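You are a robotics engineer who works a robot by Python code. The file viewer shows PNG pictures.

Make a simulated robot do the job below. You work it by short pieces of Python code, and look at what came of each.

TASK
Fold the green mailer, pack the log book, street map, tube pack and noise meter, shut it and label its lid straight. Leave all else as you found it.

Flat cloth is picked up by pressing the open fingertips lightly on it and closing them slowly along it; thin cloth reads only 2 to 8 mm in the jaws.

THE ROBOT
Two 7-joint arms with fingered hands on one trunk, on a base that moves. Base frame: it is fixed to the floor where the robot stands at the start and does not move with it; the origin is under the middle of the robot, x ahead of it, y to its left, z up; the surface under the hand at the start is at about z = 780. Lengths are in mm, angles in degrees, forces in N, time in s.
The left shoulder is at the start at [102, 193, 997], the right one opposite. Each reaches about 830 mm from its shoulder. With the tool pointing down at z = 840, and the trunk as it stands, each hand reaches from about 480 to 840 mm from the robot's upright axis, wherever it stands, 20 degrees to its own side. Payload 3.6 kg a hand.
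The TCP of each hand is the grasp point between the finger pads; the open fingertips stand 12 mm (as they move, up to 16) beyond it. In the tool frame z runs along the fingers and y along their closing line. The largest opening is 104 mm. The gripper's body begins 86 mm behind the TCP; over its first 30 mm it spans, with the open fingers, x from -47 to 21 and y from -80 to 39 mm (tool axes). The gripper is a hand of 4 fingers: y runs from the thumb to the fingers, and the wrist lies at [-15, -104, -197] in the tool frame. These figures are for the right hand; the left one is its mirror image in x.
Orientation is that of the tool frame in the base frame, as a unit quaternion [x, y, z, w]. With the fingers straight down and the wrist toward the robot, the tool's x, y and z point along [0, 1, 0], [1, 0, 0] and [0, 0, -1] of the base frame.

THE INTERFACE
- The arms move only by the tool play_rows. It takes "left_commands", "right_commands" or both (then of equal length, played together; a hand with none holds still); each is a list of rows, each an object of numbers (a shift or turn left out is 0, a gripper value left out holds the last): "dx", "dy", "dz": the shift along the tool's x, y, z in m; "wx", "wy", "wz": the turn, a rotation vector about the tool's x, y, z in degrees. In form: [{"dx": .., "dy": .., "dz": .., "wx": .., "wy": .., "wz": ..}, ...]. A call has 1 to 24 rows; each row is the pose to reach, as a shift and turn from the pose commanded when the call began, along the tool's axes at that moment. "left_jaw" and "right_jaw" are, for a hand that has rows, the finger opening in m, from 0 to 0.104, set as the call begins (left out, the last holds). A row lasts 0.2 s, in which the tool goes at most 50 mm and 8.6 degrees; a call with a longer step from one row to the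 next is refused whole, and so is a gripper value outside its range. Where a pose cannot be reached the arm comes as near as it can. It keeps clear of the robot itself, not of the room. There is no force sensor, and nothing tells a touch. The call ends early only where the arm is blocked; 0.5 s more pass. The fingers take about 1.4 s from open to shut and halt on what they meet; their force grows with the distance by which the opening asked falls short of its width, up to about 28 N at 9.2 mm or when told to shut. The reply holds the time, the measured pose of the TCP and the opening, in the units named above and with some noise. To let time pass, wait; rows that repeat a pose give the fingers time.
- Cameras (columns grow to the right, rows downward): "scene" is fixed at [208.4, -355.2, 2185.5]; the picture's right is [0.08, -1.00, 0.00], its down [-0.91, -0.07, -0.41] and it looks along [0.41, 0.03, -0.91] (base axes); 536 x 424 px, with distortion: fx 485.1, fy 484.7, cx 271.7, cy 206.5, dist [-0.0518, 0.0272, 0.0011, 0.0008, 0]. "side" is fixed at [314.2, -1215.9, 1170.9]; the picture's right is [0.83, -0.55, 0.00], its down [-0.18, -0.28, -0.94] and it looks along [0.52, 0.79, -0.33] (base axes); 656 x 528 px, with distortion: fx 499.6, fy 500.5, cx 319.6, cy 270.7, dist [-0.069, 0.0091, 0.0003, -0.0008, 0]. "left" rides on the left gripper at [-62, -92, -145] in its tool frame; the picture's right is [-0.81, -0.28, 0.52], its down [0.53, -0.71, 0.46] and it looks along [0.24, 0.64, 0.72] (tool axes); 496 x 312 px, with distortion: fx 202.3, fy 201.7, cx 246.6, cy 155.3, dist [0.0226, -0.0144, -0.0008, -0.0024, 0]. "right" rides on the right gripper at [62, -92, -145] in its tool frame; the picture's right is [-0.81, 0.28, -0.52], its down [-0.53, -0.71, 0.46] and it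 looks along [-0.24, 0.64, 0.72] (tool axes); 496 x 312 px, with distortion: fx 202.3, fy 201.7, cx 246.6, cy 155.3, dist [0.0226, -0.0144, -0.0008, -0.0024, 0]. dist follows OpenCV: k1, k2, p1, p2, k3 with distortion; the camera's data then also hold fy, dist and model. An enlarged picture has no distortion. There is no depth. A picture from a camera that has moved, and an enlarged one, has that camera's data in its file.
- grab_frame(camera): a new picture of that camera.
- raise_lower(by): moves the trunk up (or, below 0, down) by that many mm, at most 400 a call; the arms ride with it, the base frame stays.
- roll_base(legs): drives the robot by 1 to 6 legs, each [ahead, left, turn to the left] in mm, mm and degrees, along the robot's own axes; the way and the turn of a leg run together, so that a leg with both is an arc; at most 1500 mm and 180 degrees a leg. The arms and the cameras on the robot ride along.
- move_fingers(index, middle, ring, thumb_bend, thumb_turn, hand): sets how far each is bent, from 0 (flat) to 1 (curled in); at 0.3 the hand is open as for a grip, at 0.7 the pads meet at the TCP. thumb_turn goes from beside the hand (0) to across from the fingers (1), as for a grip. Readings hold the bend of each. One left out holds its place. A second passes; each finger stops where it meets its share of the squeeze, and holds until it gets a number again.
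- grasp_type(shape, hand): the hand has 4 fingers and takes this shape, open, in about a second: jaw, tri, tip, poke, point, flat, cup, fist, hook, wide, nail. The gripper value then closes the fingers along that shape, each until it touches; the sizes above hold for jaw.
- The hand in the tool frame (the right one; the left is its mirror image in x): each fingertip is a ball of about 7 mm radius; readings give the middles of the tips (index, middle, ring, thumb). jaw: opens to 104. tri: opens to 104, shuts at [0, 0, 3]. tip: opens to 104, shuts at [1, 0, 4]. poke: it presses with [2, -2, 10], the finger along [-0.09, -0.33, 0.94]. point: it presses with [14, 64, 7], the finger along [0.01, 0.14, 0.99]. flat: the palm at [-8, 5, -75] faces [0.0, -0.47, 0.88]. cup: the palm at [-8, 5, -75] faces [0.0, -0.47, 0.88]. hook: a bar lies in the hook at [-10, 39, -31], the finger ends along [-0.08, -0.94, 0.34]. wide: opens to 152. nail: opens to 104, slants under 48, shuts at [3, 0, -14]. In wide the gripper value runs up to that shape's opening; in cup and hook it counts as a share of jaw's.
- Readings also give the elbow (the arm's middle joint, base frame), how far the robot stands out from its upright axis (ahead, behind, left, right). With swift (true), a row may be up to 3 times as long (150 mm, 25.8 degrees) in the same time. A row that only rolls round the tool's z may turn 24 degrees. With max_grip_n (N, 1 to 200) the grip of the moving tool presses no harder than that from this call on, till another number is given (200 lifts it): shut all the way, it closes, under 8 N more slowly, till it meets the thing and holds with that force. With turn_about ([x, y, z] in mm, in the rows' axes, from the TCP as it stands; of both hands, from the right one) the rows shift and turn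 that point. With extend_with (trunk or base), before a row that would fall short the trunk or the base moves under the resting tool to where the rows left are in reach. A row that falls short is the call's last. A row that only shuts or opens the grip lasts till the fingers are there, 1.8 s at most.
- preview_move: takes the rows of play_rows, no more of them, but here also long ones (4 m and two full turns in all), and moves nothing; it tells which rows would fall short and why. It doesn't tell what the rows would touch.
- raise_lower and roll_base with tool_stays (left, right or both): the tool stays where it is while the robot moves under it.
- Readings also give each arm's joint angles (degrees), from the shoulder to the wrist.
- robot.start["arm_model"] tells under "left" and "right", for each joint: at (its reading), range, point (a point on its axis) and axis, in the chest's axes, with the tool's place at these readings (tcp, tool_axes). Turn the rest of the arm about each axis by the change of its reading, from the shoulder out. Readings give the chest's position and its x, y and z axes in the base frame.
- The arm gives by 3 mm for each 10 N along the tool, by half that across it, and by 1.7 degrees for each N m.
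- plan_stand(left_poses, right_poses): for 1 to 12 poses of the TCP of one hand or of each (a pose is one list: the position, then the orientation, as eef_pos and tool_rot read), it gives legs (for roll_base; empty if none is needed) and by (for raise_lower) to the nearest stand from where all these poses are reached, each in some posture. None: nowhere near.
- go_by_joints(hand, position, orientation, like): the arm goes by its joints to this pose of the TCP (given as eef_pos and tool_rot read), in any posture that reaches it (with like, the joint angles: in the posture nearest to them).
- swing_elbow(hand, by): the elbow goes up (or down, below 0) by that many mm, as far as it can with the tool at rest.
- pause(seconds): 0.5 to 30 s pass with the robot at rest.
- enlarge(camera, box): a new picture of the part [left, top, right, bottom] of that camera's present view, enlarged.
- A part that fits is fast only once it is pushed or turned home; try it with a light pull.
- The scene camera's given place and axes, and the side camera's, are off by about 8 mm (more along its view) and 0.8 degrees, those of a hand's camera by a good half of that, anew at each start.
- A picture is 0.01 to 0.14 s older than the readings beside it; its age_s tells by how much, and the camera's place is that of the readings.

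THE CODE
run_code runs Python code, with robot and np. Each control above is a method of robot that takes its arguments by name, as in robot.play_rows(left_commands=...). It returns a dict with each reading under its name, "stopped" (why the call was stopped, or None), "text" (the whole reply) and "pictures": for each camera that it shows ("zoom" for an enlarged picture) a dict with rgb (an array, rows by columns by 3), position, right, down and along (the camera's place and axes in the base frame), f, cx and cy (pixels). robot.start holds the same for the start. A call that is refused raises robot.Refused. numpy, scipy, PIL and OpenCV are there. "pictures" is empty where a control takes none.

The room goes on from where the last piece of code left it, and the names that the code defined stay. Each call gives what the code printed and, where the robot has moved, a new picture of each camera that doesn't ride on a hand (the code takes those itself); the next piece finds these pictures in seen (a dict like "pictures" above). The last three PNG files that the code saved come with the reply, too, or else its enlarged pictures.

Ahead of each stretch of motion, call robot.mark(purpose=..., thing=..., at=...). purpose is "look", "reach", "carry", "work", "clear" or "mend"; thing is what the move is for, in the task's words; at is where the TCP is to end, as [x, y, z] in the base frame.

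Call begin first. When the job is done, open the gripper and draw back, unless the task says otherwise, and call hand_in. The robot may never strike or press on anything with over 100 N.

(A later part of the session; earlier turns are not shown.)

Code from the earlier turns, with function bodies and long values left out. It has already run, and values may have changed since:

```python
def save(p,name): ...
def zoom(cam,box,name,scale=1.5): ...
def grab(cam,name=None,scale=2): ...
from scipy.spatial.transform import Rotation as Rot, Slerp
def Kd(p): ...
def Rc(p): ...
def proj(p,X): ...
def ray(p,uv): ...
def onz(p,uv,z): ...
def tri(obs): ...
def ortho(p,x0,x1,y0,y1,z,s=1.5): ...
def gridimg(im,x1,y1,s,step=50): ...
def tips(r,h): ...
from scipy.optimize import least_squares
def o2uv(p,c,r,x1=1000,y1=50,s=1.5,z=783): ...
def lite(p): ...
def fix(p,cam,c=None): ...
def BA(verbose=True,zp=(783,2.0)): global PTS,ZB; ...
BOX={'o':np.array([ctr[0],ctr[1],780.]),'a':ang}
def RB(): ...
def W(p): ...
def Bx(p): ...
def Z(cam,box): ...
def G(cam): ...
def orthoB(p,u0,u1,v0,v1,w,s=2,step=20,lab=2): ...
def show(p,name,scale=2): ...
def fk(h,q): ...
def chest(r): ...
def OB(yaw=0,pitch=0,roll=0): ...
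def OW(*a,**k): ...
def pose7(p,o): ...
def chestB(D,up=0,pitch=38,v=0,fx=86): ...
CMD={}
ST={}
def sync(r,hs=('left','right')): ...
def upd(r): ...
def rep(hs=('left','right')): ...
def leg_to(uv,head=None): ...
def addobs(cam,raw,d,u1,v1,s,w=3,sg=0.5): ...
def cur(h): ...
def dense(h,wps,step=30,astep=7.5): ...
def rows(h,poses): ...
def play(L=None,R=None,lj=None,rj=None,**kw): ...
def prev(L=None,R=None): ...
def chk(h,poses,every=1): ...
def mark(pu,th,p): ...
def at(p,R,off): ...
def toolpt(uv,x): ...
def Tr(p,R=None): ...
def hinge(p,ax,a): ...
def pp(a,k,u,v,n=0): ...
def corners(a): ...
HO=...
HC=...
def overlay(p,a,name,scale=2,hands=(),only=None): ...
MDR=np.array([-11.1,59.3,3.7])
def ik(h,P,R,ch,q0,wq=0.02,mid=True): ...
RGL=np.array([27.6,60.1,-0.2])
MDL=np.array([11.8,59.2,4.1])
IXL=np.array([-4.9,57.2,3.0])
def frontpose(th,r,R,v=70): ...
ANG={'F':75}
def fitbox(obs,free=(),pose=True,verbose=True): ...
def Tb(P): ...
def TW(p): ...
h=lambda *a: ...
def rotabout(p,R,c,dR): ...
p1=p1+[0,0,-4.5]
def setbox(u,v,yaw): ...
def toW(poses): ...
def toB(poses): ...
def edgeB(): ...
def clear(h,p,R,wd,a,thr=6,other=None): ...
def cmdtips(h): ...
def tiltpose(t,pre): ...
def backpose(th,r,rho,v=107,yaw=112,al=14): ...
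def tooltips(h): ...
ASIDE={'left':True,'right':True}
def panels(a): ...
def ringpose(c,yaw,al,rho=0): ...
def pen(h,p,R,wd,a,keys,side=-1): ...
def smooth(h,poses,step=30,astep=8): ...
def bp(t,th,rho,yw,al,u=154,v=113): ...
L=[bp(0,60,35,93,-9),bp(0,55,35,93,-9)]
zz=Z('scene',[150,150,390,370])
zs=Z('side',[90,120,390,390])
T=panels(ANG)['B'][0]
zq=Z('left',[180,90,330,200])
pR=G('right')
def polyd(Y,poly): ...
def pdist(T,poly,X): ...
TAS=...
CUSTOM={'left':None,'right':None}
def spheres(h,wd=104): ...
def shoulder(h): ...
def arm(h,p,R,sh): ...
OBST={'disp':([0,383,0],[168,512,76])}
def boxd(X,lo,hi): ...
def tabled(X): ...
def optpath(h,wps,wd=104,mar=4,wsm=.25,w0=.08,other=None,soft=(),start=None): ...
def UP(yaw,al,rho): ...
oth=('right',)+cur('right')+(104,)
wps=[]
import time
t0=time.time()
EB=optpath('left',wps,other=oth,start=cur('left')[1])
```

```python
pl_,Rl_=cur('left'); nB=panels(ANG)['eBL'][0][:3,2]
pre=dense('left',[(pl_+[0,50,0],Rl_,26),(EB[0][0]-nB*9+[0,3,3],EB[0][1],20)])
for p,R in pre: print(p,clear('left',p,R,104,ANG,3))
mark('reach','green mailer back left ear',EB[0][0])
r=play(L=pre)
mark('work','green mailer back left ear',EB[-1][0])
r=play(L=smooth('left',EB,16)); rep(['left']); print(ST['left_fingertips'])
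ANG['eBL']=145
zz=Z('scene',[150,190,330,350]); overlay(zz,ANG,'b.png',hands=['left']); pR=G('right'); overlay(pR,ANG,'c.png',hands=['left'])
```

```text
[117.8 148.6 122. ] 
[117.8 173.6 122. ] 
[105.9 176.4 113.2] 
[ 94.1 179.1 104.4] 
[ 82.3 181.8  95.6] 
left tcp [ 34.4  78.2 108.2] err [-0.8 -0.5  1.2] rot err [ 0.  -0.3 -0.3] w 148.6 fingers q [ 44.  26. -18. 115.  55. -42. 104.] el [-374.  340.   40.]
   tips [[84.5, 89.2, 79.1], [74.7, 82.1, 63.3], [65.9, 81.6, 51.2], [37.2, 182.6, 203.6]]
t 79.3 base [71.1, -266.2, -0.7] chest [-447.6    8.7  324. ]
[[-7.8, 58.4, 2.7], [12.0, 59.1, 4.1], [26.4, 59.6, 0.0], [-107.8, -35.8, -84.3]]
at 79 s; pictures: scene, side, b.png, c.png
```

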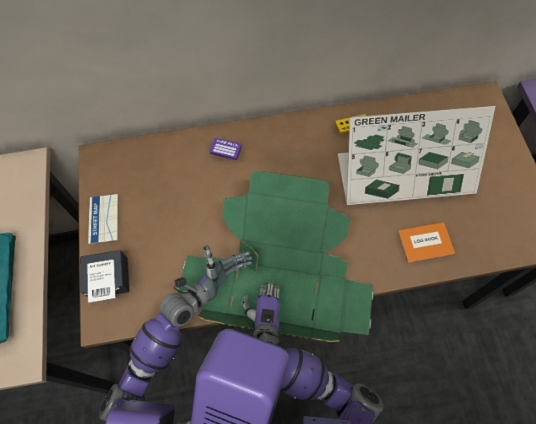

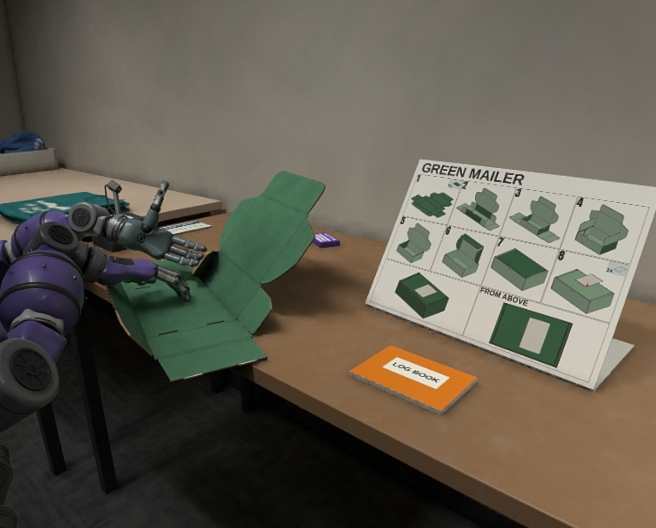

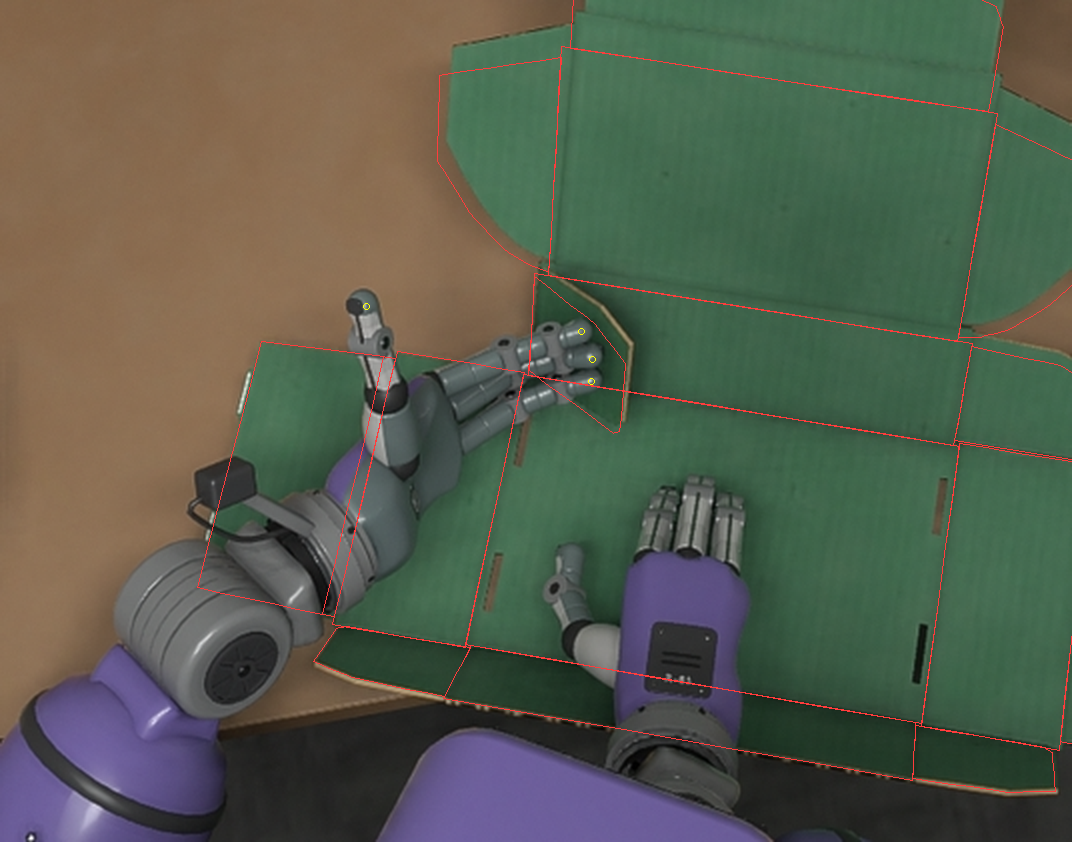

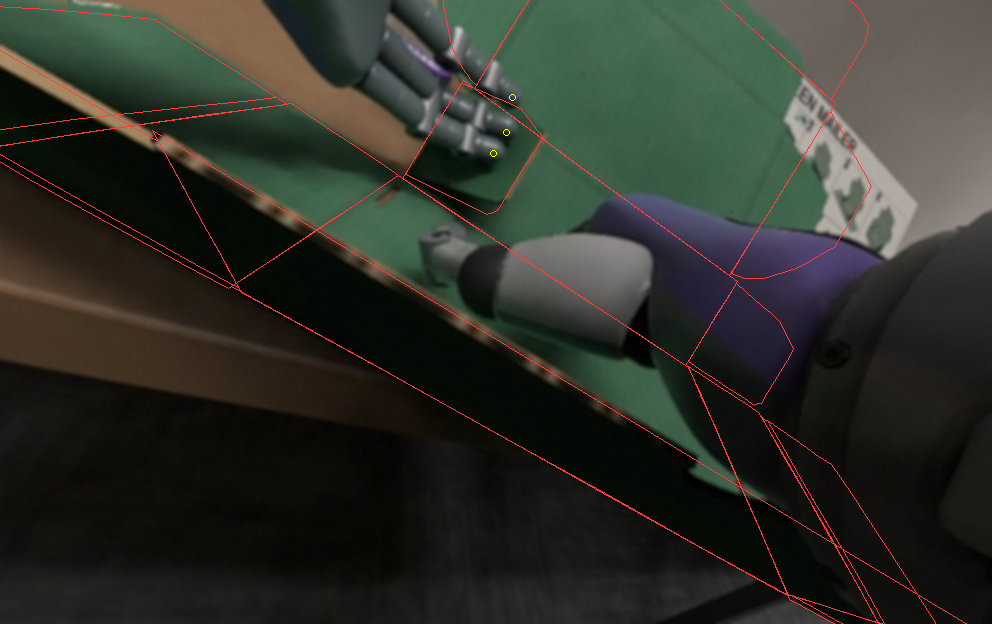

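```python
r=upd(robot.pause(seconds=20))
ANG.update(eBL=60)
wps=[]
for ph,yw in[(0,92),(25,92),(50,90),(75,86),(100,80),(120,74),(138,70)]:
    a=dict(ANG,eFL=ph); wps.append(dict(a=a,c=pp(a,'eFL',-79-48,123.3+52,-9.2),off=MDL,R=Rot.from_rotvec([np.radians(-14),0,0])*UP(yw,0,100),touch=['eFL']))
EF=optpath('left',wps,other=oth)
chk('left',EF,2)
```

```text
0 [-171.  162.   25.] z [ 0.3 -1.  -0. ] y [0.9 0.3 0.4] wr [-316.  323.  -28.] D 384 q6 46 disp 213 eFL/ix0:-3
1 [-153.  162.   41.] z [ 0.3 -1.  -0. ] y [0.9 0.3 0.3] wr [-297.  326.   -5.] D 372 q6 39 disp 202 eFL/ix0:-4
2 [-137.  155.   54.] z [ 0.2 -1.   0. ] y [0.9 0.2 0.3] wr [-272.  325.    4.] D 375 q6 37 disp 184 eFL/ix0:-3
3 [-126.  139.   64.] z [ 0.2 -1.   0. ] y [0.9 0.2 0.3] wr [-256.  315.   20.] D 366 q6 32 disp 173 eFL/ix0:-1
4 [-122.  118.   69.] z [ 0.2 -1.  -0.1] y [1.  0.1 0.2] wr [-251.  298.   42.] D 347 q6 24 disp 173 eFL/ix0:0
5 [-125.   99.   69.] z [ 0.2 -1.  -0.1] y [1.  0.1 0.2] wr [-255.  281.   60.] D 326 q6 15 disp 178 eFL/md0:1 HAND rg0/th1:34
6 [-131.   84.   65.] z [ 0.2 -1.  -0.2] y [1.  0.1 0.2] wr [-264.  263.   78.] D 303 q6 8 disp 188 eFL/rg0:1 HAND rg0/th1:24
0 [-171.  162.   25.] e 0.0 [  4.  51. -21. 112.  19.  40.  83.] el [-538.  433.  122.] wr [-316.  323.  -28.]
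2 [-137.  155.   54.] e 0.0 [ 13.  55. -25. 114.  19.  34.  94.] el [-503.  448.  127.] wr [-272.  326.    4.]
4 [-122.  118.   69.] e 0.0 [ 20.  56. -28. 121.  17.  19.  98.] el [-481.  452.  127.] wr [-251.  298.   42.]
6 [-131.   84.   65.] e 0.0 [ 20.  55. -28. 131.  14.  -0.  95.] el [-483.  447.  122.] wr [-264.  263.   78.]
at 99 s; pictures: scene, side
```

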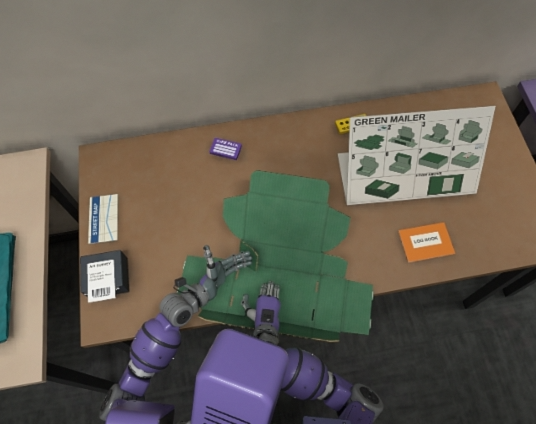

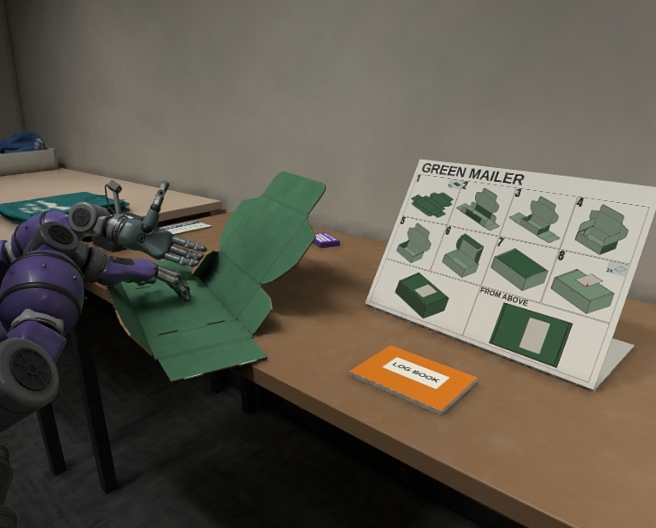

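```python
wps=[]
for ph,yw in[(0,100),(25,100),(50,98),(75,94),(100,88),(120,82),(135,78)]:
    a=dict(ANG,eFL=ph); wps.append(dict(a=a,c=pp(a,'eFL',-79-50,123.3+52,-10),off=MDL,R=Rot.from_rotvec([np.radians(14),0,0])*UP(yw,0,92),touch=['eFL']))
EF=optpath('left',wps,other=oth,w0=.15)
nF=panels(dict(ANG,eFL=0))['eFL'][0][:3,2]
Rm=Slerp([0,1],Rot.concatenate([EB[2][1],EF[0][1]]))
REL=smooth('left',[EB[5],EB[4],EB[3],EB[2]],22)
p_,R_=EB[2]
way=[(at([35,205,66],Rm(.15),MDL),Rm(.15),30),(at([-60,228,62],Rm(.6),MDL),Rm(.6),35),(at([-135,222,48],Rm(.95),MDL),Rm(.95),30),(EF[0][0]-nF*14+[0,6,6],EF[0][1],20)]
def chain(h,first,wps,**k):
    sv=CMD[h]; CMD[h]=(W(first[-1][0]),RB()*first[-1][1]); o=dense(h,wps,**k); CMD[h]=sv; return first+o
L=chain('left',REL,way)
sh=shoulder('left')
for p,R in L[len(REL):]: print(p.round(),clear('left',p,R,104,dict(ANG,eFL=0),6,oth),int(boxd(np.array([arm('left',p,R,sh)[4]]),*OBST['disp'])[0]-72),arm('left',p,R,sh)[0].round())
prev(L=L)
```

```text
0 [-175.  175.   32.] z [ 0.1 -1.  -0.1] y [1.  0.  0.3] wr [-288.  366.   11.] D 378 q6 43 disp 193 eFL/ix0:-3
1 [-156.  174.   48.] z [ 0.1 -1.  -0.1] y [1.  0.1 0.2] wr [-269.  365.   20.] D 379 q6 42 disp 179 eFL/ix0:-4
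2 [-139.  166.   64.] z [ 0.  -1.  -0.1] y [1.  0.  0.2] wr [-248.  360.   45.] D 368 q6 39 disp 165 eFL/ix0:-4
3 [-127.  149.   76.] z [ 0.  -1.  -0.1] y [1.  0.  0.1] wr [-232.  346.   74.] D 351 q6 35 disp 154 eFL/ix0:-2
4 [-122.  126.   81.] z [ 0.  -1.  -0.2] y [ 1.  -0.   0.1] wr [-227.  322.  104.] D 325 q6 31 disp 153 eFL/ix0:-1
5 [-125.  107.   81.] z [ 0.  -1.  -0.3] y [ 1. -0.  0.] wr [-229.  300.  122.] D 305 q6 30 disp 158 eFL/ix0:1 HAND rg0/th1:39
6 [-130.   94.   78.] z [ 0.  -0.9 -0.4] y [ 1. -0.  0.] wr [-234.  285.  129.] D 292 q6 30 disp 164 eFL/md0:2 HAND rg0/th1:29
[ 19. 168. 111.]  51 [-96. 347. 180.]
[  5. 184. 109.]  58 [-112.  363.  173.]
[ -9. 200. 107.]  66 [-128.  379.  167.]
[-36. 206. 101.]  87 [-158.  387.  149.]
[-63. 212.  94.]  109 [-187.  394.  132.]
[-90. 218.  87.]  133 [-215.  401.  114.]
[-118.  224.   80.]  155 [-242.  409.   96.]
[-144.  223.   68.]  176 [-266.  410.   73.]
[-169.  222.   57.]  194 [-289.  411.   50.]
[-195.  221.   45.]  210 [-310.  412.   28.]
[-193.  208.   40.]  207 [-307.  399.   22.]
[-190.  194.   35.]  204 [-303.  385.   15.]
[-187.  181.   30.] table/palm:5 202 [-299.  372.    9.]
every row is in reach
left fingertips at the last pose, as now bent (base frame): [[462.0, -122.0, 833.0], [469.0, -121.0, 816.0], [474.0, -117.0, 801.0], [342.0, -45.0, 910.0]]
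at 99 s; pictures: scene, side
```

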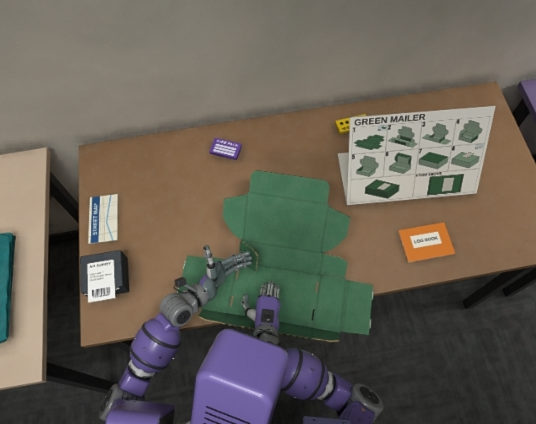

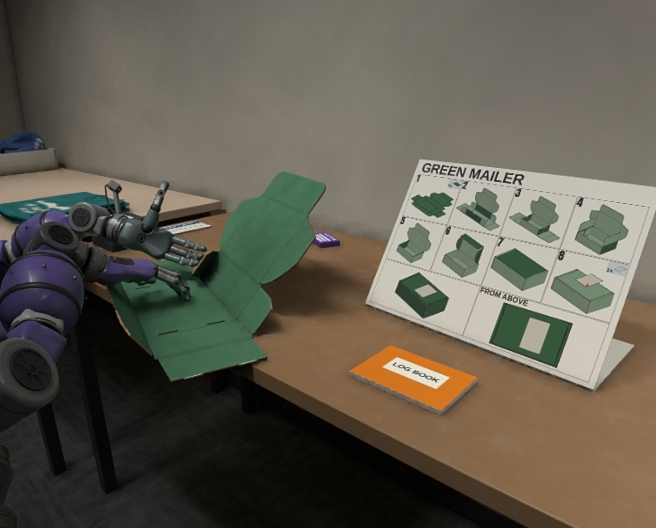

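```python
way[-1]=(EF[0][0]-nF*14+[0,6,15],EF[0][1],20); way[-2]=(way[-2][0]+[0,0,5],)+way[-2][1:]
L=chain('left',REL,way)
mark('reach','green mailer front left ear',L[-1][0])
r=play(L=L); rep()
ANG.update(eBL=70)
zz=Z('scene',[150,190,330,350]); overlay(zz,ANG,'b.png',hands=['left']); pR=G('right'); overlay(pR,ANG,'c.png',hands=['left']); zs=Z('side',[110,200,270,330]); overlay(zs,ANG,'a.png')
```

```text
left tcp [-188.1  180.1   37.2] err [-1.3 -0.6 -1.7] rot err [-0.2  0.  -0.2] w 148.6 fingers q [  3.  16.  20. 115. 118. -65. -20.] el [-576.  286.   40.]
   tips [[-134.5, 179.1, 61.8], [-128.0, 180.6, 43.1], [-124.1, 187.4, 29.6], [-261.0, 246.6, 138.6]]
right tcp [-38.2  23.1  -7.8] err [1.  1.8 3.9] rot err [ 0.1 -1.5  0.1] w 53.4 fingers q [ 57.  23. -60. 126. -16. -91.  64.] el [-274. -269.   48.]
   tips [[18.1, 31.3, 9.2], [22.8, 13.3, 8.6], [18.6, -3.6, 10.3], [-28.6, 76.3, 30.2]]
t 103.7 base [71.1, -266.2, -0.7] chest [-447.6    8.7  324. ]
at 104 s; pictures: scene, side, b.png, c.png, a.png
```

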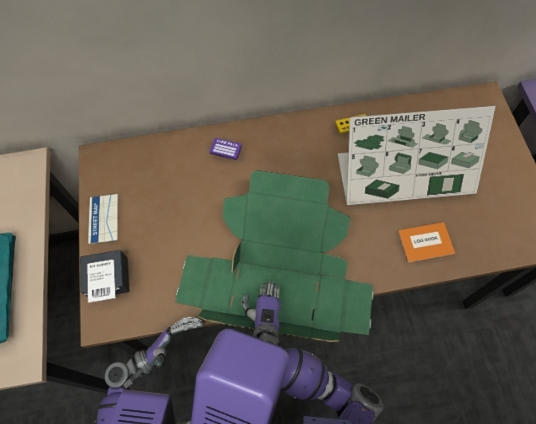

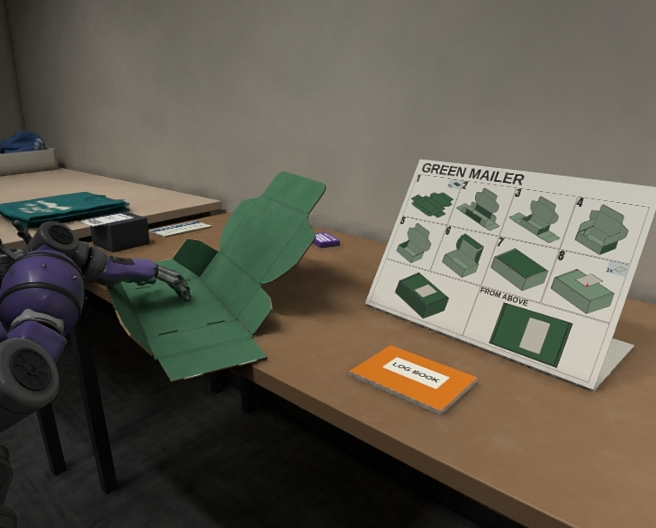

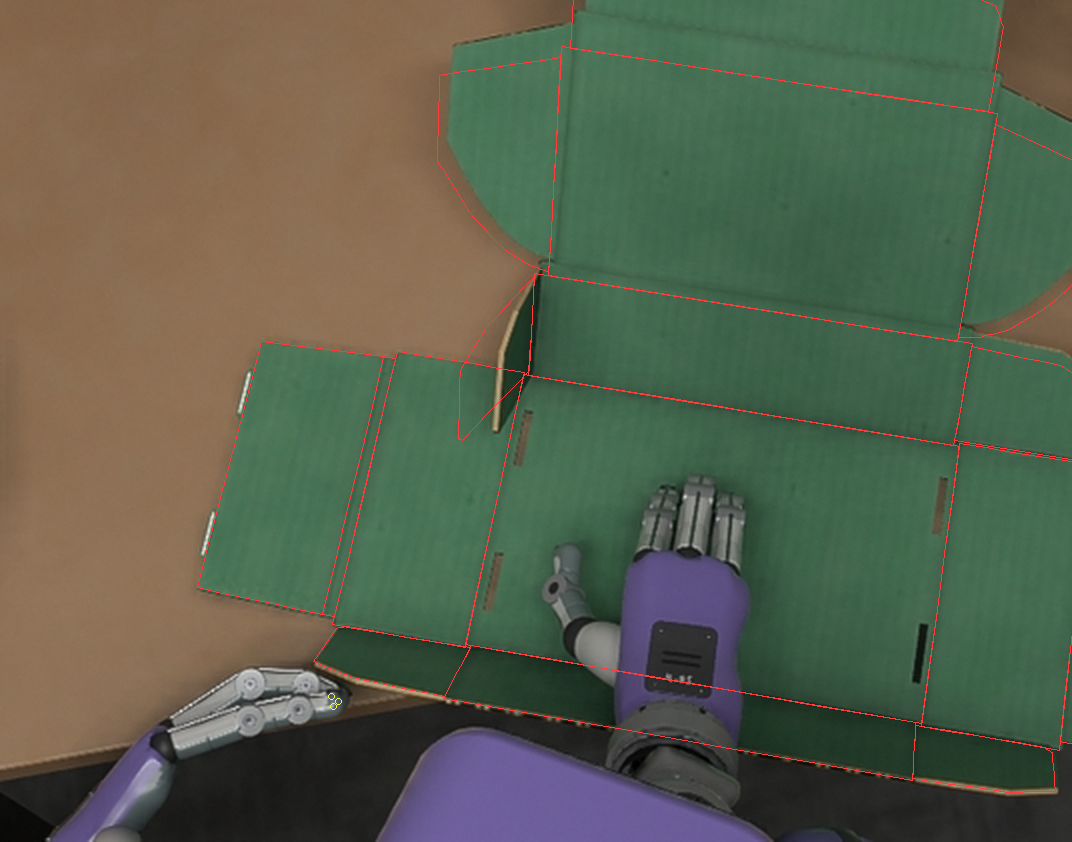

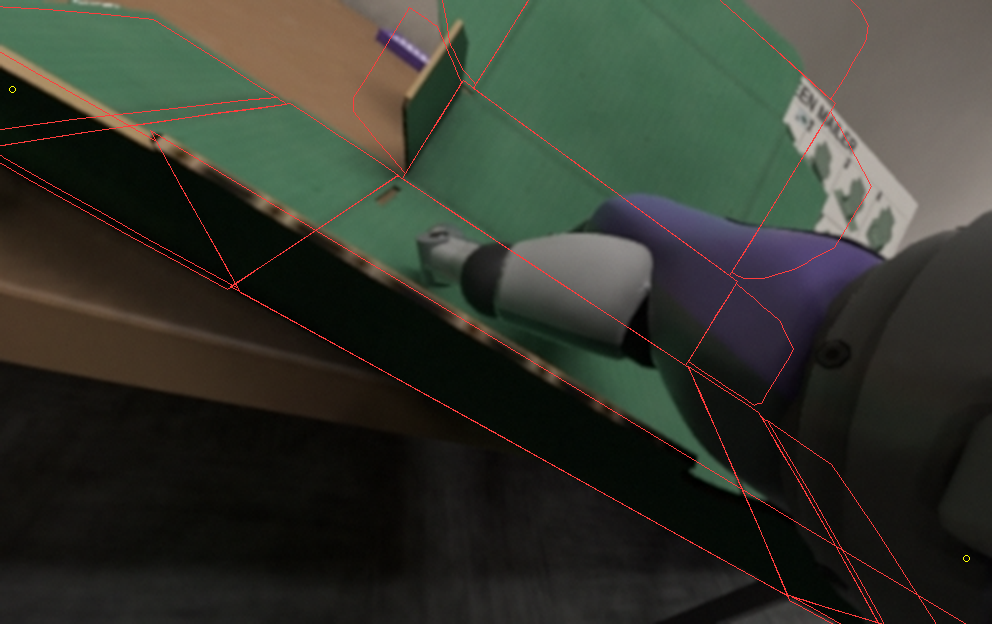

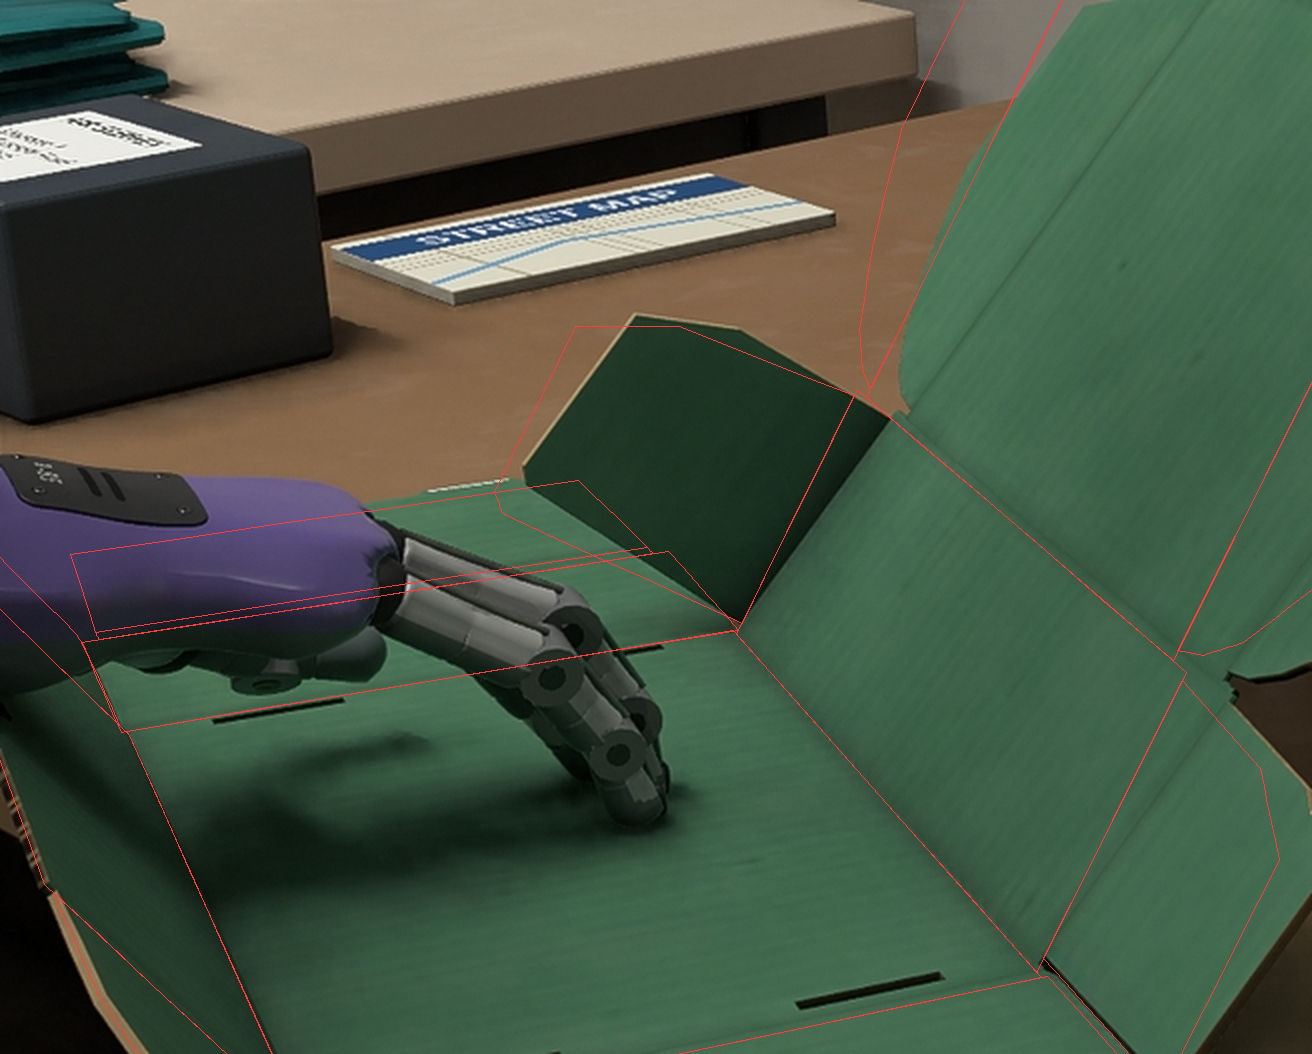

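```python
ANG.update(eBL=88,B=50)
fitbox([(zs,h(637,314),'eBL',137,197.4,0),(zs,h(741,329),'eBL',149,173,0),(zs,h(524,467),'eBL',87,197.4,0),(zz,h(496,431),'eBL',87,197.4,0),(zz,h(501,352),'eBL',137,197.4,0),(zs,h(897,412),'B',154.5,123.3,0),(zs,h(1232,678),'B',154.5,-123.3,0),(zz,h(454,46),'dL',279,180,0),(zz,h(1003,74),'lid',309,-115,0),(pR,h(461,21),'eBL',137,197.4,0),(pR,h(405,102),'eBL',87,197.4,0)],['B','lid','eBL'],pose=False)
wps=[]
for ph,yw in[(135,78),(150,74)]:
    a=dict(ANG,eFL=ph); wps.append(dict(a=a,c=pp(a,'eFL',-79-50,123.3+52,-9.5),off=MDL,R=EF[-1][1],touch=['eFL']))
EF2=optpath('left',wps,other=oth,w0=.15,start=EF[-2][1])
L=smooth('left',[(EF[0][0]+[0,0,6],EF[0][1])]+EF[1:-1]+EF2,16); prev(L=L); chk('left',L,4)
```

```text
box in table frame [-43.1 -38.2   0. ] yaw -20.05 {'F': 56.3, 'tilt': 0.0, 'B': 49.4, 'lid': -0.8, 'oL': 0.0, 'eBL': 86.4, 'rx': 0.0, 'ry': 0.0, 'dz': 0.0, 'eBR': 0.0} res mm [-0.4  0.5 -1.1 -0.1  0.5  0.6 -0.7 -0.5  0.1 -0.  -0.2 -0.5 -0.1  4.   0.5 -1.  -0.9  0.9 -1.   1.8  0.7 -0.6]
0 [-130.   94.   77.] z [ 0.  -0.9 -0.4] y [ 1. -0.  0.] wr [-234.  285.  129.] D 293 q6 30 disp 163 eFL/md0:1 HAND rg0/th1:29
1 [-138.   84.   73.] z [-0.  -0.9 -0.4] y [ 1. -0.  0.] wr [-237.  275.  133.] D 284 q6 31 disp 167 eFL/rg0:-0 HAND md0/th1:21
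every row is in reach
left fingertips at the last pose, as now bent (base frame): [[506.0, -230.0, 859.0], [508.0, -224.0, 843.0], [511.0, -214.0, 829.0], [414.0, -177.0, 983.0]]
0 [-175.  175.   38.] e 0.0 [  5.  17.  18. 115. 118. -62. -20.] el [-567.  293.   39.] wr [-288.  367.   17.]
4 [-139.  166.   64.] e 0.0 [ 10.  28.   9. 116. 119. -51.  -6.] el [-538.  344.   49.] wr [-249.  360.   45.]
8 [-122.  126.   81.] e 0.0 [ 16.  40.  -1. 126. 101. -38.  17.] el [-505.  398.   76.] wr [-227.  322.  104.]
12 [-138.   84.   73.] e 0.0 [ 19.  40.  -8. 135.  73. -41.  39.] el [-493.  397.   72.] wr [-238.  275.  133.]
at 104 s; pictures: scene, side
```

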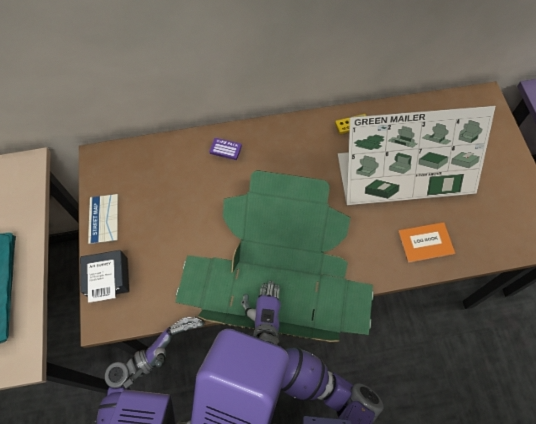

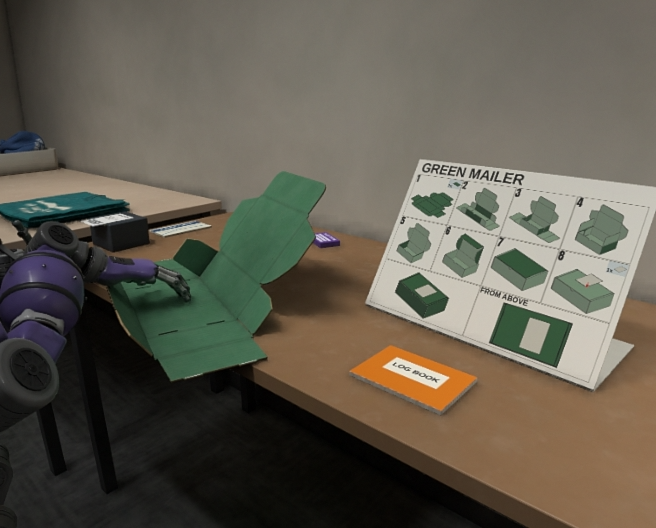

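```python
pr_,Rr_=cur('right'); cm=pr_+Rr_.apply(MDR); print(cm)
cm2=np.array([cm[0]+1,cm[1]-1,5.0])
def pivot(R0_,R1_,c0,c1,off,n):
    sl=Slerp([0,1],Rot.concatenate([R0_,R1_])); return [(at(c0+(c1-c0)*t,sl(t),off),sl(t)) for t in np.linspace(0,1,n+1)[1:]]
RPa=pivot(Rr_,OB(55,-3,0),cm,cm2,MDR,7); RPb=pivot(OB(55,-3,0),OB(86,-3,-2),cm2,cm2,MDR,4)
for p,R in RPa[::2]: print(clear('right',p+[0,0,5],R,104,ANG,6))
ASIDE['right']=False; oth=('right',RPb[-1][0]+[0,0,5],RPb[-1][1],104); print(clear('right',*oth[1:],dict(ANG,F=150),15))
wps=[]
for th,rho in[(56,100),(75,94),(95,86),(115,76),(133,66),(149,58)]:
    a=dict(ANG,F=th); off=IXL if th<90 else RGL; rr=64 if th<90 else 56
    wps.append(dict(a=a,c=pp(a,'F',-79-rr,108,-9.2),off=off,R=Rot.from_rotvec([np.radians(14),0,0])*UP(100,0,rho),touch=['F','eFL']))
FW=optpath('left',wps,other=oth,w0=.15,start=cur('left')[1])
for (p,R),w_ in zip(FW,wps):
    T=panels(w_['a'])['F'][0]; print([((p+R.apply(o)-T[:3,3])@T[:3,:3]).round().tolist() for o in(IXL,MDL,RGL)])
```

```text
[19.  12.1  1.5]
base/md0:-3 table/md0:-0
base/ix0:-3 table/ix0:1
base/ix0:-2 table/ix0:2
base/md0:-0 table/md0:3
base/ix0:-1 F/th1:3 table/ix0:2
0 [-178.  110.   35.] z [ 0.1 -1.  -0.1] y [1.  0.  0.2] wr [-288.  303.   21.] D 347 q6 29 disp 200 F/ix0:-1 eFL/ix0:1
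1 [-161.  110.   53.] z [ 0.  -1.  -0.1] y [1.  0.  0.1] wr [-272.  304.   49.] D 332 q6 25 disp 190 F/ix0:-1 eFL/md1:0
2 [-141.  103.   90.] z [ 0.  -1.  -0.1] y [ 1.   0.  -0.1] wr [-253.  296.   97.] D 303 q6 23 disp 179 F/md1:1 eFL/md1:1
3 [-117.  102.   95.] z [ 0.  -1.  -0.1] y [ 1.   0.1 -0.2] wr [-232.  293.  115.] D 305 q6 26 disp 160 F/rg0:1 eFL/rg1:2
4 [-97. 101.  93.] z [ 0.1 -1.  -0.1] y [ 1.   0.1 -0.3] wr [-212.  290.  125.] D 312 q6 29 disp 144 F/rg0:1 eFL/rg1:2
5 [-82. 101.  85.] z [ 0.1 -1.  -0.1] y [ 0.9  0.1 -0.4] wr [-198.  287.  125.] D 322 q6 32 disp 131 F/rg0:1 eFL/rg1:2
[[-143.0, 108.0, -9.0], [-127.0, 109.0, -14.0], [-113.0, 115.0, -20.0]]
[[-143.0, 108.0, -9.0], [-126.0, 108.0, -11.0], [-111.0, 114.0, -13.0]]
[[-167.0, 102.0, -13.0], [-150.0, 102.0, -10.0], [-135.0, 108.0, -9.0]]
[[-166.0, 102.0, -20.0], [-150.0, 103.0, -14.0], [-135.0, 108.0, -9.0]]
[[-163.0, 103.0, -26.0], [-149.0, 103.0, -16.0], [-135.0, 108.0, -9.0]]
[[-159.0, 103.0, -31.0], [-147.0, 103.0, -19.0], [-135.0, 108.0, -9.0]]
at 104 s; pictures: none, as the robot has not moved
```

```python
RPb=pivot(OB(55,-3,0),OB(93,-3,-2),cm2,cm2+[0,0,-1.5],MDR,5)
def wallpose(key,a,R,h,uc,v,offs,gap=9.2,rmax=72,sgn=-1):
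    T=panels(a)[key][0]; Rm_=T[:3,:3]; loc=[Rm_.T@R.apply(o) for o in offs]; mid=loc[1]
    top=max((l[2]-mid[2]) for l in loc if abs(uc+l[0]-mid[0])-79<rmax)
    c=(T@np.array([uc,v,-gap-top,1]))[:3]; return at(c,R,offs[1]),R
sl=Slerp([56,75,95,115,133,149],Rot.concatenate([R for p,R in FW]))
FWP=[wallpose('F',dict(ANG,F=th),sl(th),'left',-79-65,105,[IXL,MDL,RGL]) for th in(57,68,80,92,104,116,128,139,148)]
nW=panels(ANG)['F'][0][:3,2]
pre=dense('left',[(FWP[0][0]-nW*12+[0,0,8],FWP[0][1],20)])
for p,R in pre+FWP[:1]: print(p.round(),clear('left',p,R,104,ANG,5,oth))
mark('reach','green mailer front wall',FWP[0][0])
r=play(R=RPa,L=pre[:1]*3+pre)
r=play(R=RPb,rj=104); ASIDE['right']=False; rep(); print(ST['right_fingertips'])
zz=Z('scene',[150,190,390,380]); overlay(zz,ANG,'b.png',hands=['left','right'])
```

```text
[-188.  162.   43.] 
[-190.  143.   47.] 
[-191.  125.   50.] 
[-193.  106.   54.] 
[-183.  106.   53.] F/ix0:-2 eFL/md1:-2
left tcp [-193.7  107.4   55. ] err [-1.1  1.6  0.8] rot err [ 0.  -0.2 -0.1] w 148.6 fingers q [  0.  14.  10. 126. 106. -55.  -7.] el [-590.  271.   46.]
   tips [[-137.5, 105.8, 72.8], [-133.3, 106.5, 53.4], [-131.0, 112.9, 39.3], [-251.9, 178.6, 162.5]]
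right tcp [ 11.3 -48.3  15.7] err [-0.6  0.2  5.8] rot err [ 1.4 -0.1  0. ] w 102.9 jaw q [ 87.  39. -55.  94.  86. -74. -47.] el [-183. -341.  175.]
   tips [[2.3, 8.8, 11.1], [17.5, 11.7, 10.3], [35.9, 12.4, 15.4], [14.6, -106.7, 15.1]]
t 107.2 base [71.1, -266.2, -0.7] chest [-447.7    8.4  323. ]
[[6.1, 57.6, 2.8], [-9.2, 59.7, 4.1], [-27.8, 59.3, -0.2], [-0.1, -58.5, 2.2]]
at 107 s; pictures: scene, side, b.png
```

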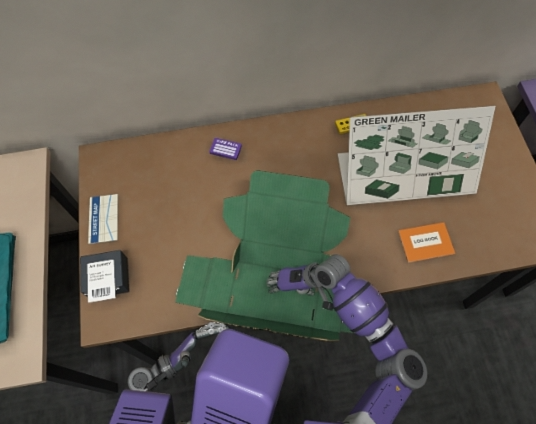

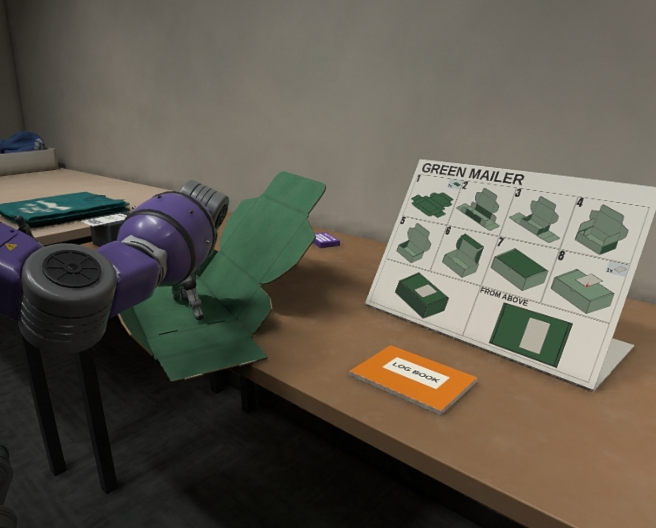

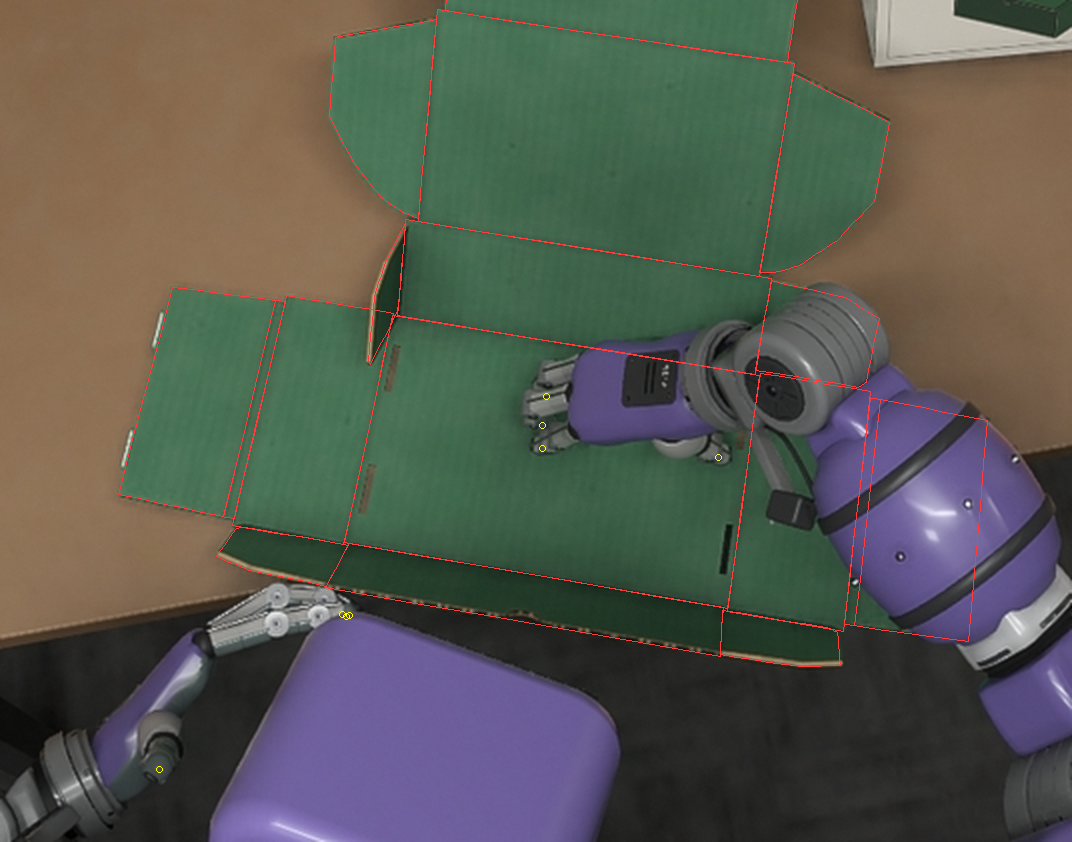

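```python
import inspect, time
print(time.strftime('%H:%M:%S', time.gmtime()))
print({k:round(v,1) for k,v in ANG.items()})
print(BOX)
rep()
for q in FWP: print(np.round(q[0],1), np.round(q[1][:,2],2), np.round(q[1][:,1],2))
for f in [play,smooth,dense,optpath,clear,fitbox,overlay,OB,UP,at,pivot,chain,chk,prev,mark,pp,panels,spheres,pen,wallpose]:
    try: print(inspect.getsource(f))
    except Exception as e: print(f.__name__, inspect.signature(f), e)
p1=Z('scene',[150,190,390,380]); overlay(p1,ANG,'a.png')
p2=Z('side',[90,120,390,390]); overlay(p2,ANG,'b.png')
```

```text
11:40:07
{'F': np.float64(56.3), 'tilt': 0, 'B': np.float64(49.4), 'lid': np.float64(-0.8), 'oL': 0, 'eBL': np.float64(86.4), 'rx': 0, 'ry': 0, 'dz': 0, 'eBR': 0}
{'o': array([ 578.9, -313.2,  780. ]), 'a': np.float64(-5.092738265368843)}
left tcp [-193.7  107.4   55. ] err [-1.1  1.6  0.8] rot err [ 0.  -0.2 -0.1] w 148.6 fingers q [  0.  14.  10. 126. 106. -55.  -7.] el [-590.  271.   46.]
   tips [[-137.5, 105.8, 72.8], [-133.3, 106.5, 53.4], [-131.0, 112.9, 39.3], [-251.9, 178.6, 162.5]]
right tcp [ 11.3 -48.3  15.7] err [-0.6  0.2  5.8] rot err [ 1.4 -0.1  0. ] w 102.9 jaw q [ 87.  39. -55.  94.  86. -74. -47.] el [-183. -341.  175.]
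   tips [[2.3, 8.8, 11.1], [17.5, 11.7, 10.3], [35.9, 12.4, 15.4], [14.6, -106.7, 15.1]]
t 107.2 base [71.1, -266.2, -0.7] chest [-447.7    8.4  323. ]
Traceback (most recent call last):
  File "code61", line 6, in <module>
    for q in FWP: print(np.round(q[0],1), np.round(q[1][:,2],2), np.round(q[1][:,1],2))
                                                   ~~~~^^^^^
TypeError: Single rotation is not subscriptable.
at 107 s; pictures: none, as the robot has not moved
```

```python
for q in FWP: 
    M=q[1].as_matrix(); print(np.round(q[0],1), np.round(M[:,2],2), np.round(M[:,1],2))
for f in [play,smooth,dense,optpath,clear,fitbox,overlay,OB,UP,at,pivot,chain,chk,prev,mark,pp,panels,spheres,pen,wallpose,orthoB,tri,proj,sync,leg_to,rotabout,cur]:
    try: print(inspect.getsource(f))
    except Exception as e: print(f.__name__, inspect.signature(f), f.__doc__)
p1=Z('scene',[150,190,390,380]); overlay(p1,ANG,'a.png')
p2=Z('side',[90,120,390,390]); overlay(p2,ANG,'b.png')
```

```text
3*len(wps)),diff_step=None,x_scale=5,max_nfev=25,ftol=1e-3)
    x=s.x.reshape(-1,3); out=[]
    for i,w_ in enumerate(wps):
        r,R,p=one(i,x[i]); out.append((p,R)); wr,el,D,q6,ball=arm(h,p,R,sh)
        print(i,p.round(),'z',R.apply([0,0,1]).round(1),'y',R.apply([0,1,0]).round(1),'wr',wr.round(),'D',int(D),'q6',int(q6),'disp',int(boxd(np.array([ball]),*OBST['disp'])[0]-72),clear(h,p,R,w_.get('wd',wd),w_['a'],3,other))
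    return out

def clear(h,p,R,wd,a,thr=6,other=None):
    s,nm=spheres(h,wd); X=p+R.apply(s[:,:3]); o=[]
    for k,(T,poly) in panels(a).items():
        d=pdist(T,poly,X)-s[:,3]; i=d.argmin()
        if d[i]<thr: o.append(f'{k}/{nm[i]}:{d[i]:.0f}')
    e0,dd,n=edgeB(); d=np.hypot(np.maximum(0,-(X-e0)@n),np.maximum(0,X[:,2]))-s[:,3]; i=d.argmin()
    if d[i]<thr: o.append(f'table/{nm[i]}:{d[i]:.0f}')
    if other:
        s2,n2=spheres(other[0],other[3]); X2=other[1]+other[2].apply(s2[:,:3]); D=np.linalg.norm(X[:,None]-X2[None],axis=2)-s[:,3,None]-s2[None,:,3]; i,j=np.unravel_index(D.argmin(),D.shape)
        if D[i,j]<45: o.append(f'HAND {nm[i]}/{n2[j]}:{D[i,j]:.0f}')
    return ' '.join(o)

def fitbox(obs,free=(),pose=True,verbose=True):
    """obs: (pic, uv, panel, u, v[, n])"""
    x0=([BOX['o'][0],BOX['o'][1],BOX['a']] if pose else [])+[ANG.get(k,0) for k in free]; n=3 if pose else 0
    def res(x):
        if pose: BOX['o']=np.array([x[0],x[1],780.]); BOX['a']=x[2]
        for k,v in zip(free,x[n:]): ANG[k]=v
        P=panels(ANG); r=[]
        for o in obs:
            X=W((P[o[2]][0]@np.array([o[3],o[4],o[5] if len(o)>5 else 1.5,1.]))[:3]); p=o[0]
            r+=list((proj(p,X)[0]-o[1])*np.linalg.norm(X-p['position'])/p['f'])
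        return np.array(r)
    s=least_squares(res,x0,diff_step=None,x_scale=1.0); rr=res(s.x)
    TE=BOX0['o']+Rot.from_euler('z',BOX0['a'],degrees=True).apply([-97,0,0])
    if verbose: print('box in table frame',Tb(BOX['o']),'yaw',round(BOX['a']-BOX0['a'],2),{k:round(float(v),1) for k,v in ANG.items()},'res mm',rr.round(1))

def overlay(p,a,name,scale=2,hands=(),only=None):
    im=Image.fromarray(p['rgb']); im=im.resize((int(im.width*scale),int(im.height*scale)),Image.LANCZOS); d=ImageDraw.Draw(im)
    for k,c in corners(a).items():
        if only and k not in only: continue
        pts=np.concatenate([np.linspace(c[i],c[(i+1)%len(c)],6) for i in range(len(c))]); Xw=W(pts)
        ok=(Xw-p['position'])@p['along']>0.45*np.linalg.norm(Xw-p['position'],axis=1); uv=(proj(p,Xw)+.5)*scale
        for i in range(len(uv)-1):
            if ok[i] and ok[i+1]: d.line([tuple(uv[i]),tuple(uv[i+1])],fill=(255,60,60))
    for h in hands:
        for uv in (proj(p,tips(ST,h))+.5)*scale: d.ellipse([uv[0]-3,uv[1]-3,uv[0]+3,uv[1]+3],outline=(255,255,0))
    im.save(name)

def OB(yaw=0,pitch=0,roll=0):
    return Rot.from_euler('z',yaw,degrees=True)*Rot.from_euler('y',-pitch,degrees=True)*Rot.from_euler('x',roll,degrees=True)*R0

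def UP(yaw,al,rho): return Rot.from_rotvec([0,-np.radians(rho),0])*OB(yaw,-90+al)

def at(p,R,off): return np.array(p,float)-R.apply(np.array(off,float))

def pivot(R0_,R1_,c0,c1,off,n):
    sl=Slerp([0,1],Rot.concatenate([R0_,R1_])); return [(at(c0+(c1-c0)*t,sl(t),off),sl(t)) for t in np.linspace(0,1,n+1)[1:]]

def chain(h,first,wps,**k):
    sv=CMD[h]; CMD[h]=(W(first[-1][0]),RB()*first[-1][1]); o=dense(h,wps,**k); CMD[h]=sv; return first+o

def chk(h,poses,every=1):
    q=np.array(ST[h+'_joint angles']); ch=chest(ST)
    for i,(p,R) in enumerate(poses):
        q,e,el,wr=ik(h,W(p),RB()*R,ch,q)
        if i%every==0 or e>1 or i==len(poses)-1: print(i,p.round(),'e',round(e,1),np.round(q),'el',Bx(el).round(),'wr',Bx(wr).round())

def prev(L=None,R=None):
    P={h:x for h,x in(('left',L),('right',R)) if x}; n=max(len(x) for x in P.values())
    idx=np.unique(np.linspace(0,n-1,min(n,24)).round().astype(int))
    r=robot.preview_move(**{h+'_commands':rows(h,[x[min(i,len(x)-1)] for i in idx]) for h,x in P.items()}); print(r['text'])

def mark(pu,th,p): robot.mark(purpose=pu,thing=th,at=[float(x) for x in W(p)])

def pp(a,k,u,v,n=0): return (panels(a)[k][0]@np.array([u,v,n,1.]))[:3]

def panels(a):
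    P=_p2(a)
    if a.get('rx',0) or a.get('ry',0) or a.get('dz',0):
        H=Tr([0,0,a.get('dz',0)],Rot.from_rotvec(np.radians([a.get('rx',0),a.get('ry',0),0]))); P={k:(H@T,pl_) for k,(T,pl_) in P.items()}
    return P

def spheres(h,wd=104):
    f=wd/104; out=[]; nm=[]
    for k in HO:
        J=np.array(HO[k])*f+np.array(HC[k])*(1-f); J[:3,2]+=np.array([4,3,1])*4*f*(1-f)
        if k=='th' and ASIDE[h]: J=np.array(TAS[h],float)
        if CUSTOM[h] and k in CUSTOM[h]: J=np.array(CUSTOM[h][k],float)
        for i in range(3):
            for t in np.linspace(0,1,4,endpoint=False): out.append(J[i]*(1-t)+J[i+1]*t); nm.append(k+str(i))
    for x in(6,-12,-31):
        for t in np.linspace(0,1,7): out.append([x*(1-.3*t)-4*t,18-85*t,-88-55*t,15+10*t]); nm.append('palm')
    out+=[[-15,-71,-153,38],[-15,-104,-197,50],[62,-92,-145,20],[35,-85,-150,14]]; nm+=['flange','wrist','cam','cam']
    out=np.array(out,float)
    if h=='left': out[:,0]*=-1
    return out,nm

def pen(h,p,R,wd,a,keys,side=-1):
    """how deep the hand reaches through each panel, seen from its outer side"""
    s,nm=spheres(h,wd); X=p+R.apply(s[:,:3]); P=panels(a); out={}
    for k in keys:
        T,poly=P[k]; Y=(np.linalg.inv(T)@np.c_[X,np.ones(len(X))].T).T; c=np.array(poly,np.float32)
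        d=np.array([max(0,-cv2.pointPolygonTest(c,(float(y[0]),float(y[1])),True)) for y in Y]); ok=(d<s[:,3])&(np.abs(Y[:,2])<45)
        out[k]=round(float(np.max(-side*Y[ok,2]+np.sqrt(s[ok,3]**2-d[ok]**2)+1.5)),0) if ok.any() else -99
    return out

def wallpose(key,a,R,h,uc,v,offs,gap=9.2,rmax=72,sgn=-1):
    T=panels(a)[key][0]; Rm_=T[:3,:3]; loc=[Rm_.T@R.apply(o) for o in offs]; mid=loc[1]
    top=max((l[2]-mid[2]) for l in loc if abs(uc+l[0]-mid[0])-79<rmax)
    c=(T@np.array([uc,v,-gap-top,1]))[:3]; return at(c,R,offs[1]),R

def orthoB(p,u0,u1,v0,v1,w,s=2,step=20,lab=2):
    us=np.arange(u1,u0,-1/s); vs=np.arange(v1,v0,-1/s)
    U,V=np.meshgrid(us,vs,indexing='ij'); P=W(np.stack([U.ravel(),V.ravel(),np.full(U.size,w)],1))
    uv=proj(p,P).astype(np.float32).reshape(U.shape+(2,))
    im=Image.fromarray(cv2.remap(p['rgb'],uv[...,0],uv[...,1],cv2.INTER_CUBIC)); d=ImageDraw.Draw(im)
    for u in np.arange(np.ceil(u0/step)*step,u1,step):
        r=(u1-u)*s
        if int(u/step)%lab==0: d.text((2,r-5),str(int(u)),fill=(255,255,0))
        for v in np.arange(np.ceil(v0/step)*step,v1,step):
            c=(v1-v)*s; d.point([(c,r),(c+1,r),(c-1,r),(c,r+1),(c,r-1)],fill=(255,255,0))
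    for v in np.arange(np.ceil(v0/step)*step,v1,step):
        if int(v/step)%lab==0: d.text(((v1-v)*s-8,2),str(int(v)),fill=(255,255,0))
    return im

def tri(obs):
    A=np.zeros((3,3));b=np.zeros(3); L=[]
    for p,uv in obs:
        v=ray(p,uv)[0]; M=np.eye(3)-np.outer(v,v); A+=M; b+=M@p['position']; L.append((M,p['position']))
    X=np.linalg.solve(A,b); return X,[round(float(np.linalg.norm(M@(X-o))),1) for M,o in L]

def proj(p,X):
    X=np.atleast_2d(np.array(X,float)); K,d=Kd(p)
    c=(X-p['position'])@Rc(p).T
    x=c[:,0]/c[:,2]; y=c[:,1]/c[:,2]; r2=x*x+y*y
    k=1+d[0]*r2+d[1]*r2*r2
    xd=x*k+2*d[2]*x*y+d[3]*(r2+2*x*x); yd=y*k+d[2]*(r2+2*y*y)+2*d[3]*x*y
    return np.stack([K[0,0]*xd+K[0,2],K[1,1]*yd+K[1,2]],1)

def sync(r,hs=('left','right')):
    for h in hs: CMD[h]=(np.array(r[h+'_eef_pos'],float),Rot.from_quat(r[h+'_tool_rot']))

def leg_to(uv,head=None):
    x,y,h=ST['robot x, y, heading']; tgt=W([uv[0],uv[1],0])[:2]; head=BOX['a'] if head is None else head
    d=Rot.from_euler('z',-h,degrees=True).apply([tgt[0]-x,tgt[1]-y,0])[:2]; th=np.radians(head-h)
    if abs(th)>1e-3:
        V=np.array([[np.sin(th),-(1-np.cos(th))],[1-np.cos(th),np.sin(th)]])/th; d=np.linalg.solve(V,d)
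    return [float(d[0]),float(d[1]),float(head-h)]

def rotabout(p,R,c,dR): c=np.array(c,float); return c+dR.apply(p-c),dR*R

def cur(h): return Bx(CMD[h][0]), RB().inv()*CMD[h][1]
at 107 s; pictures: a.png, b.png
```

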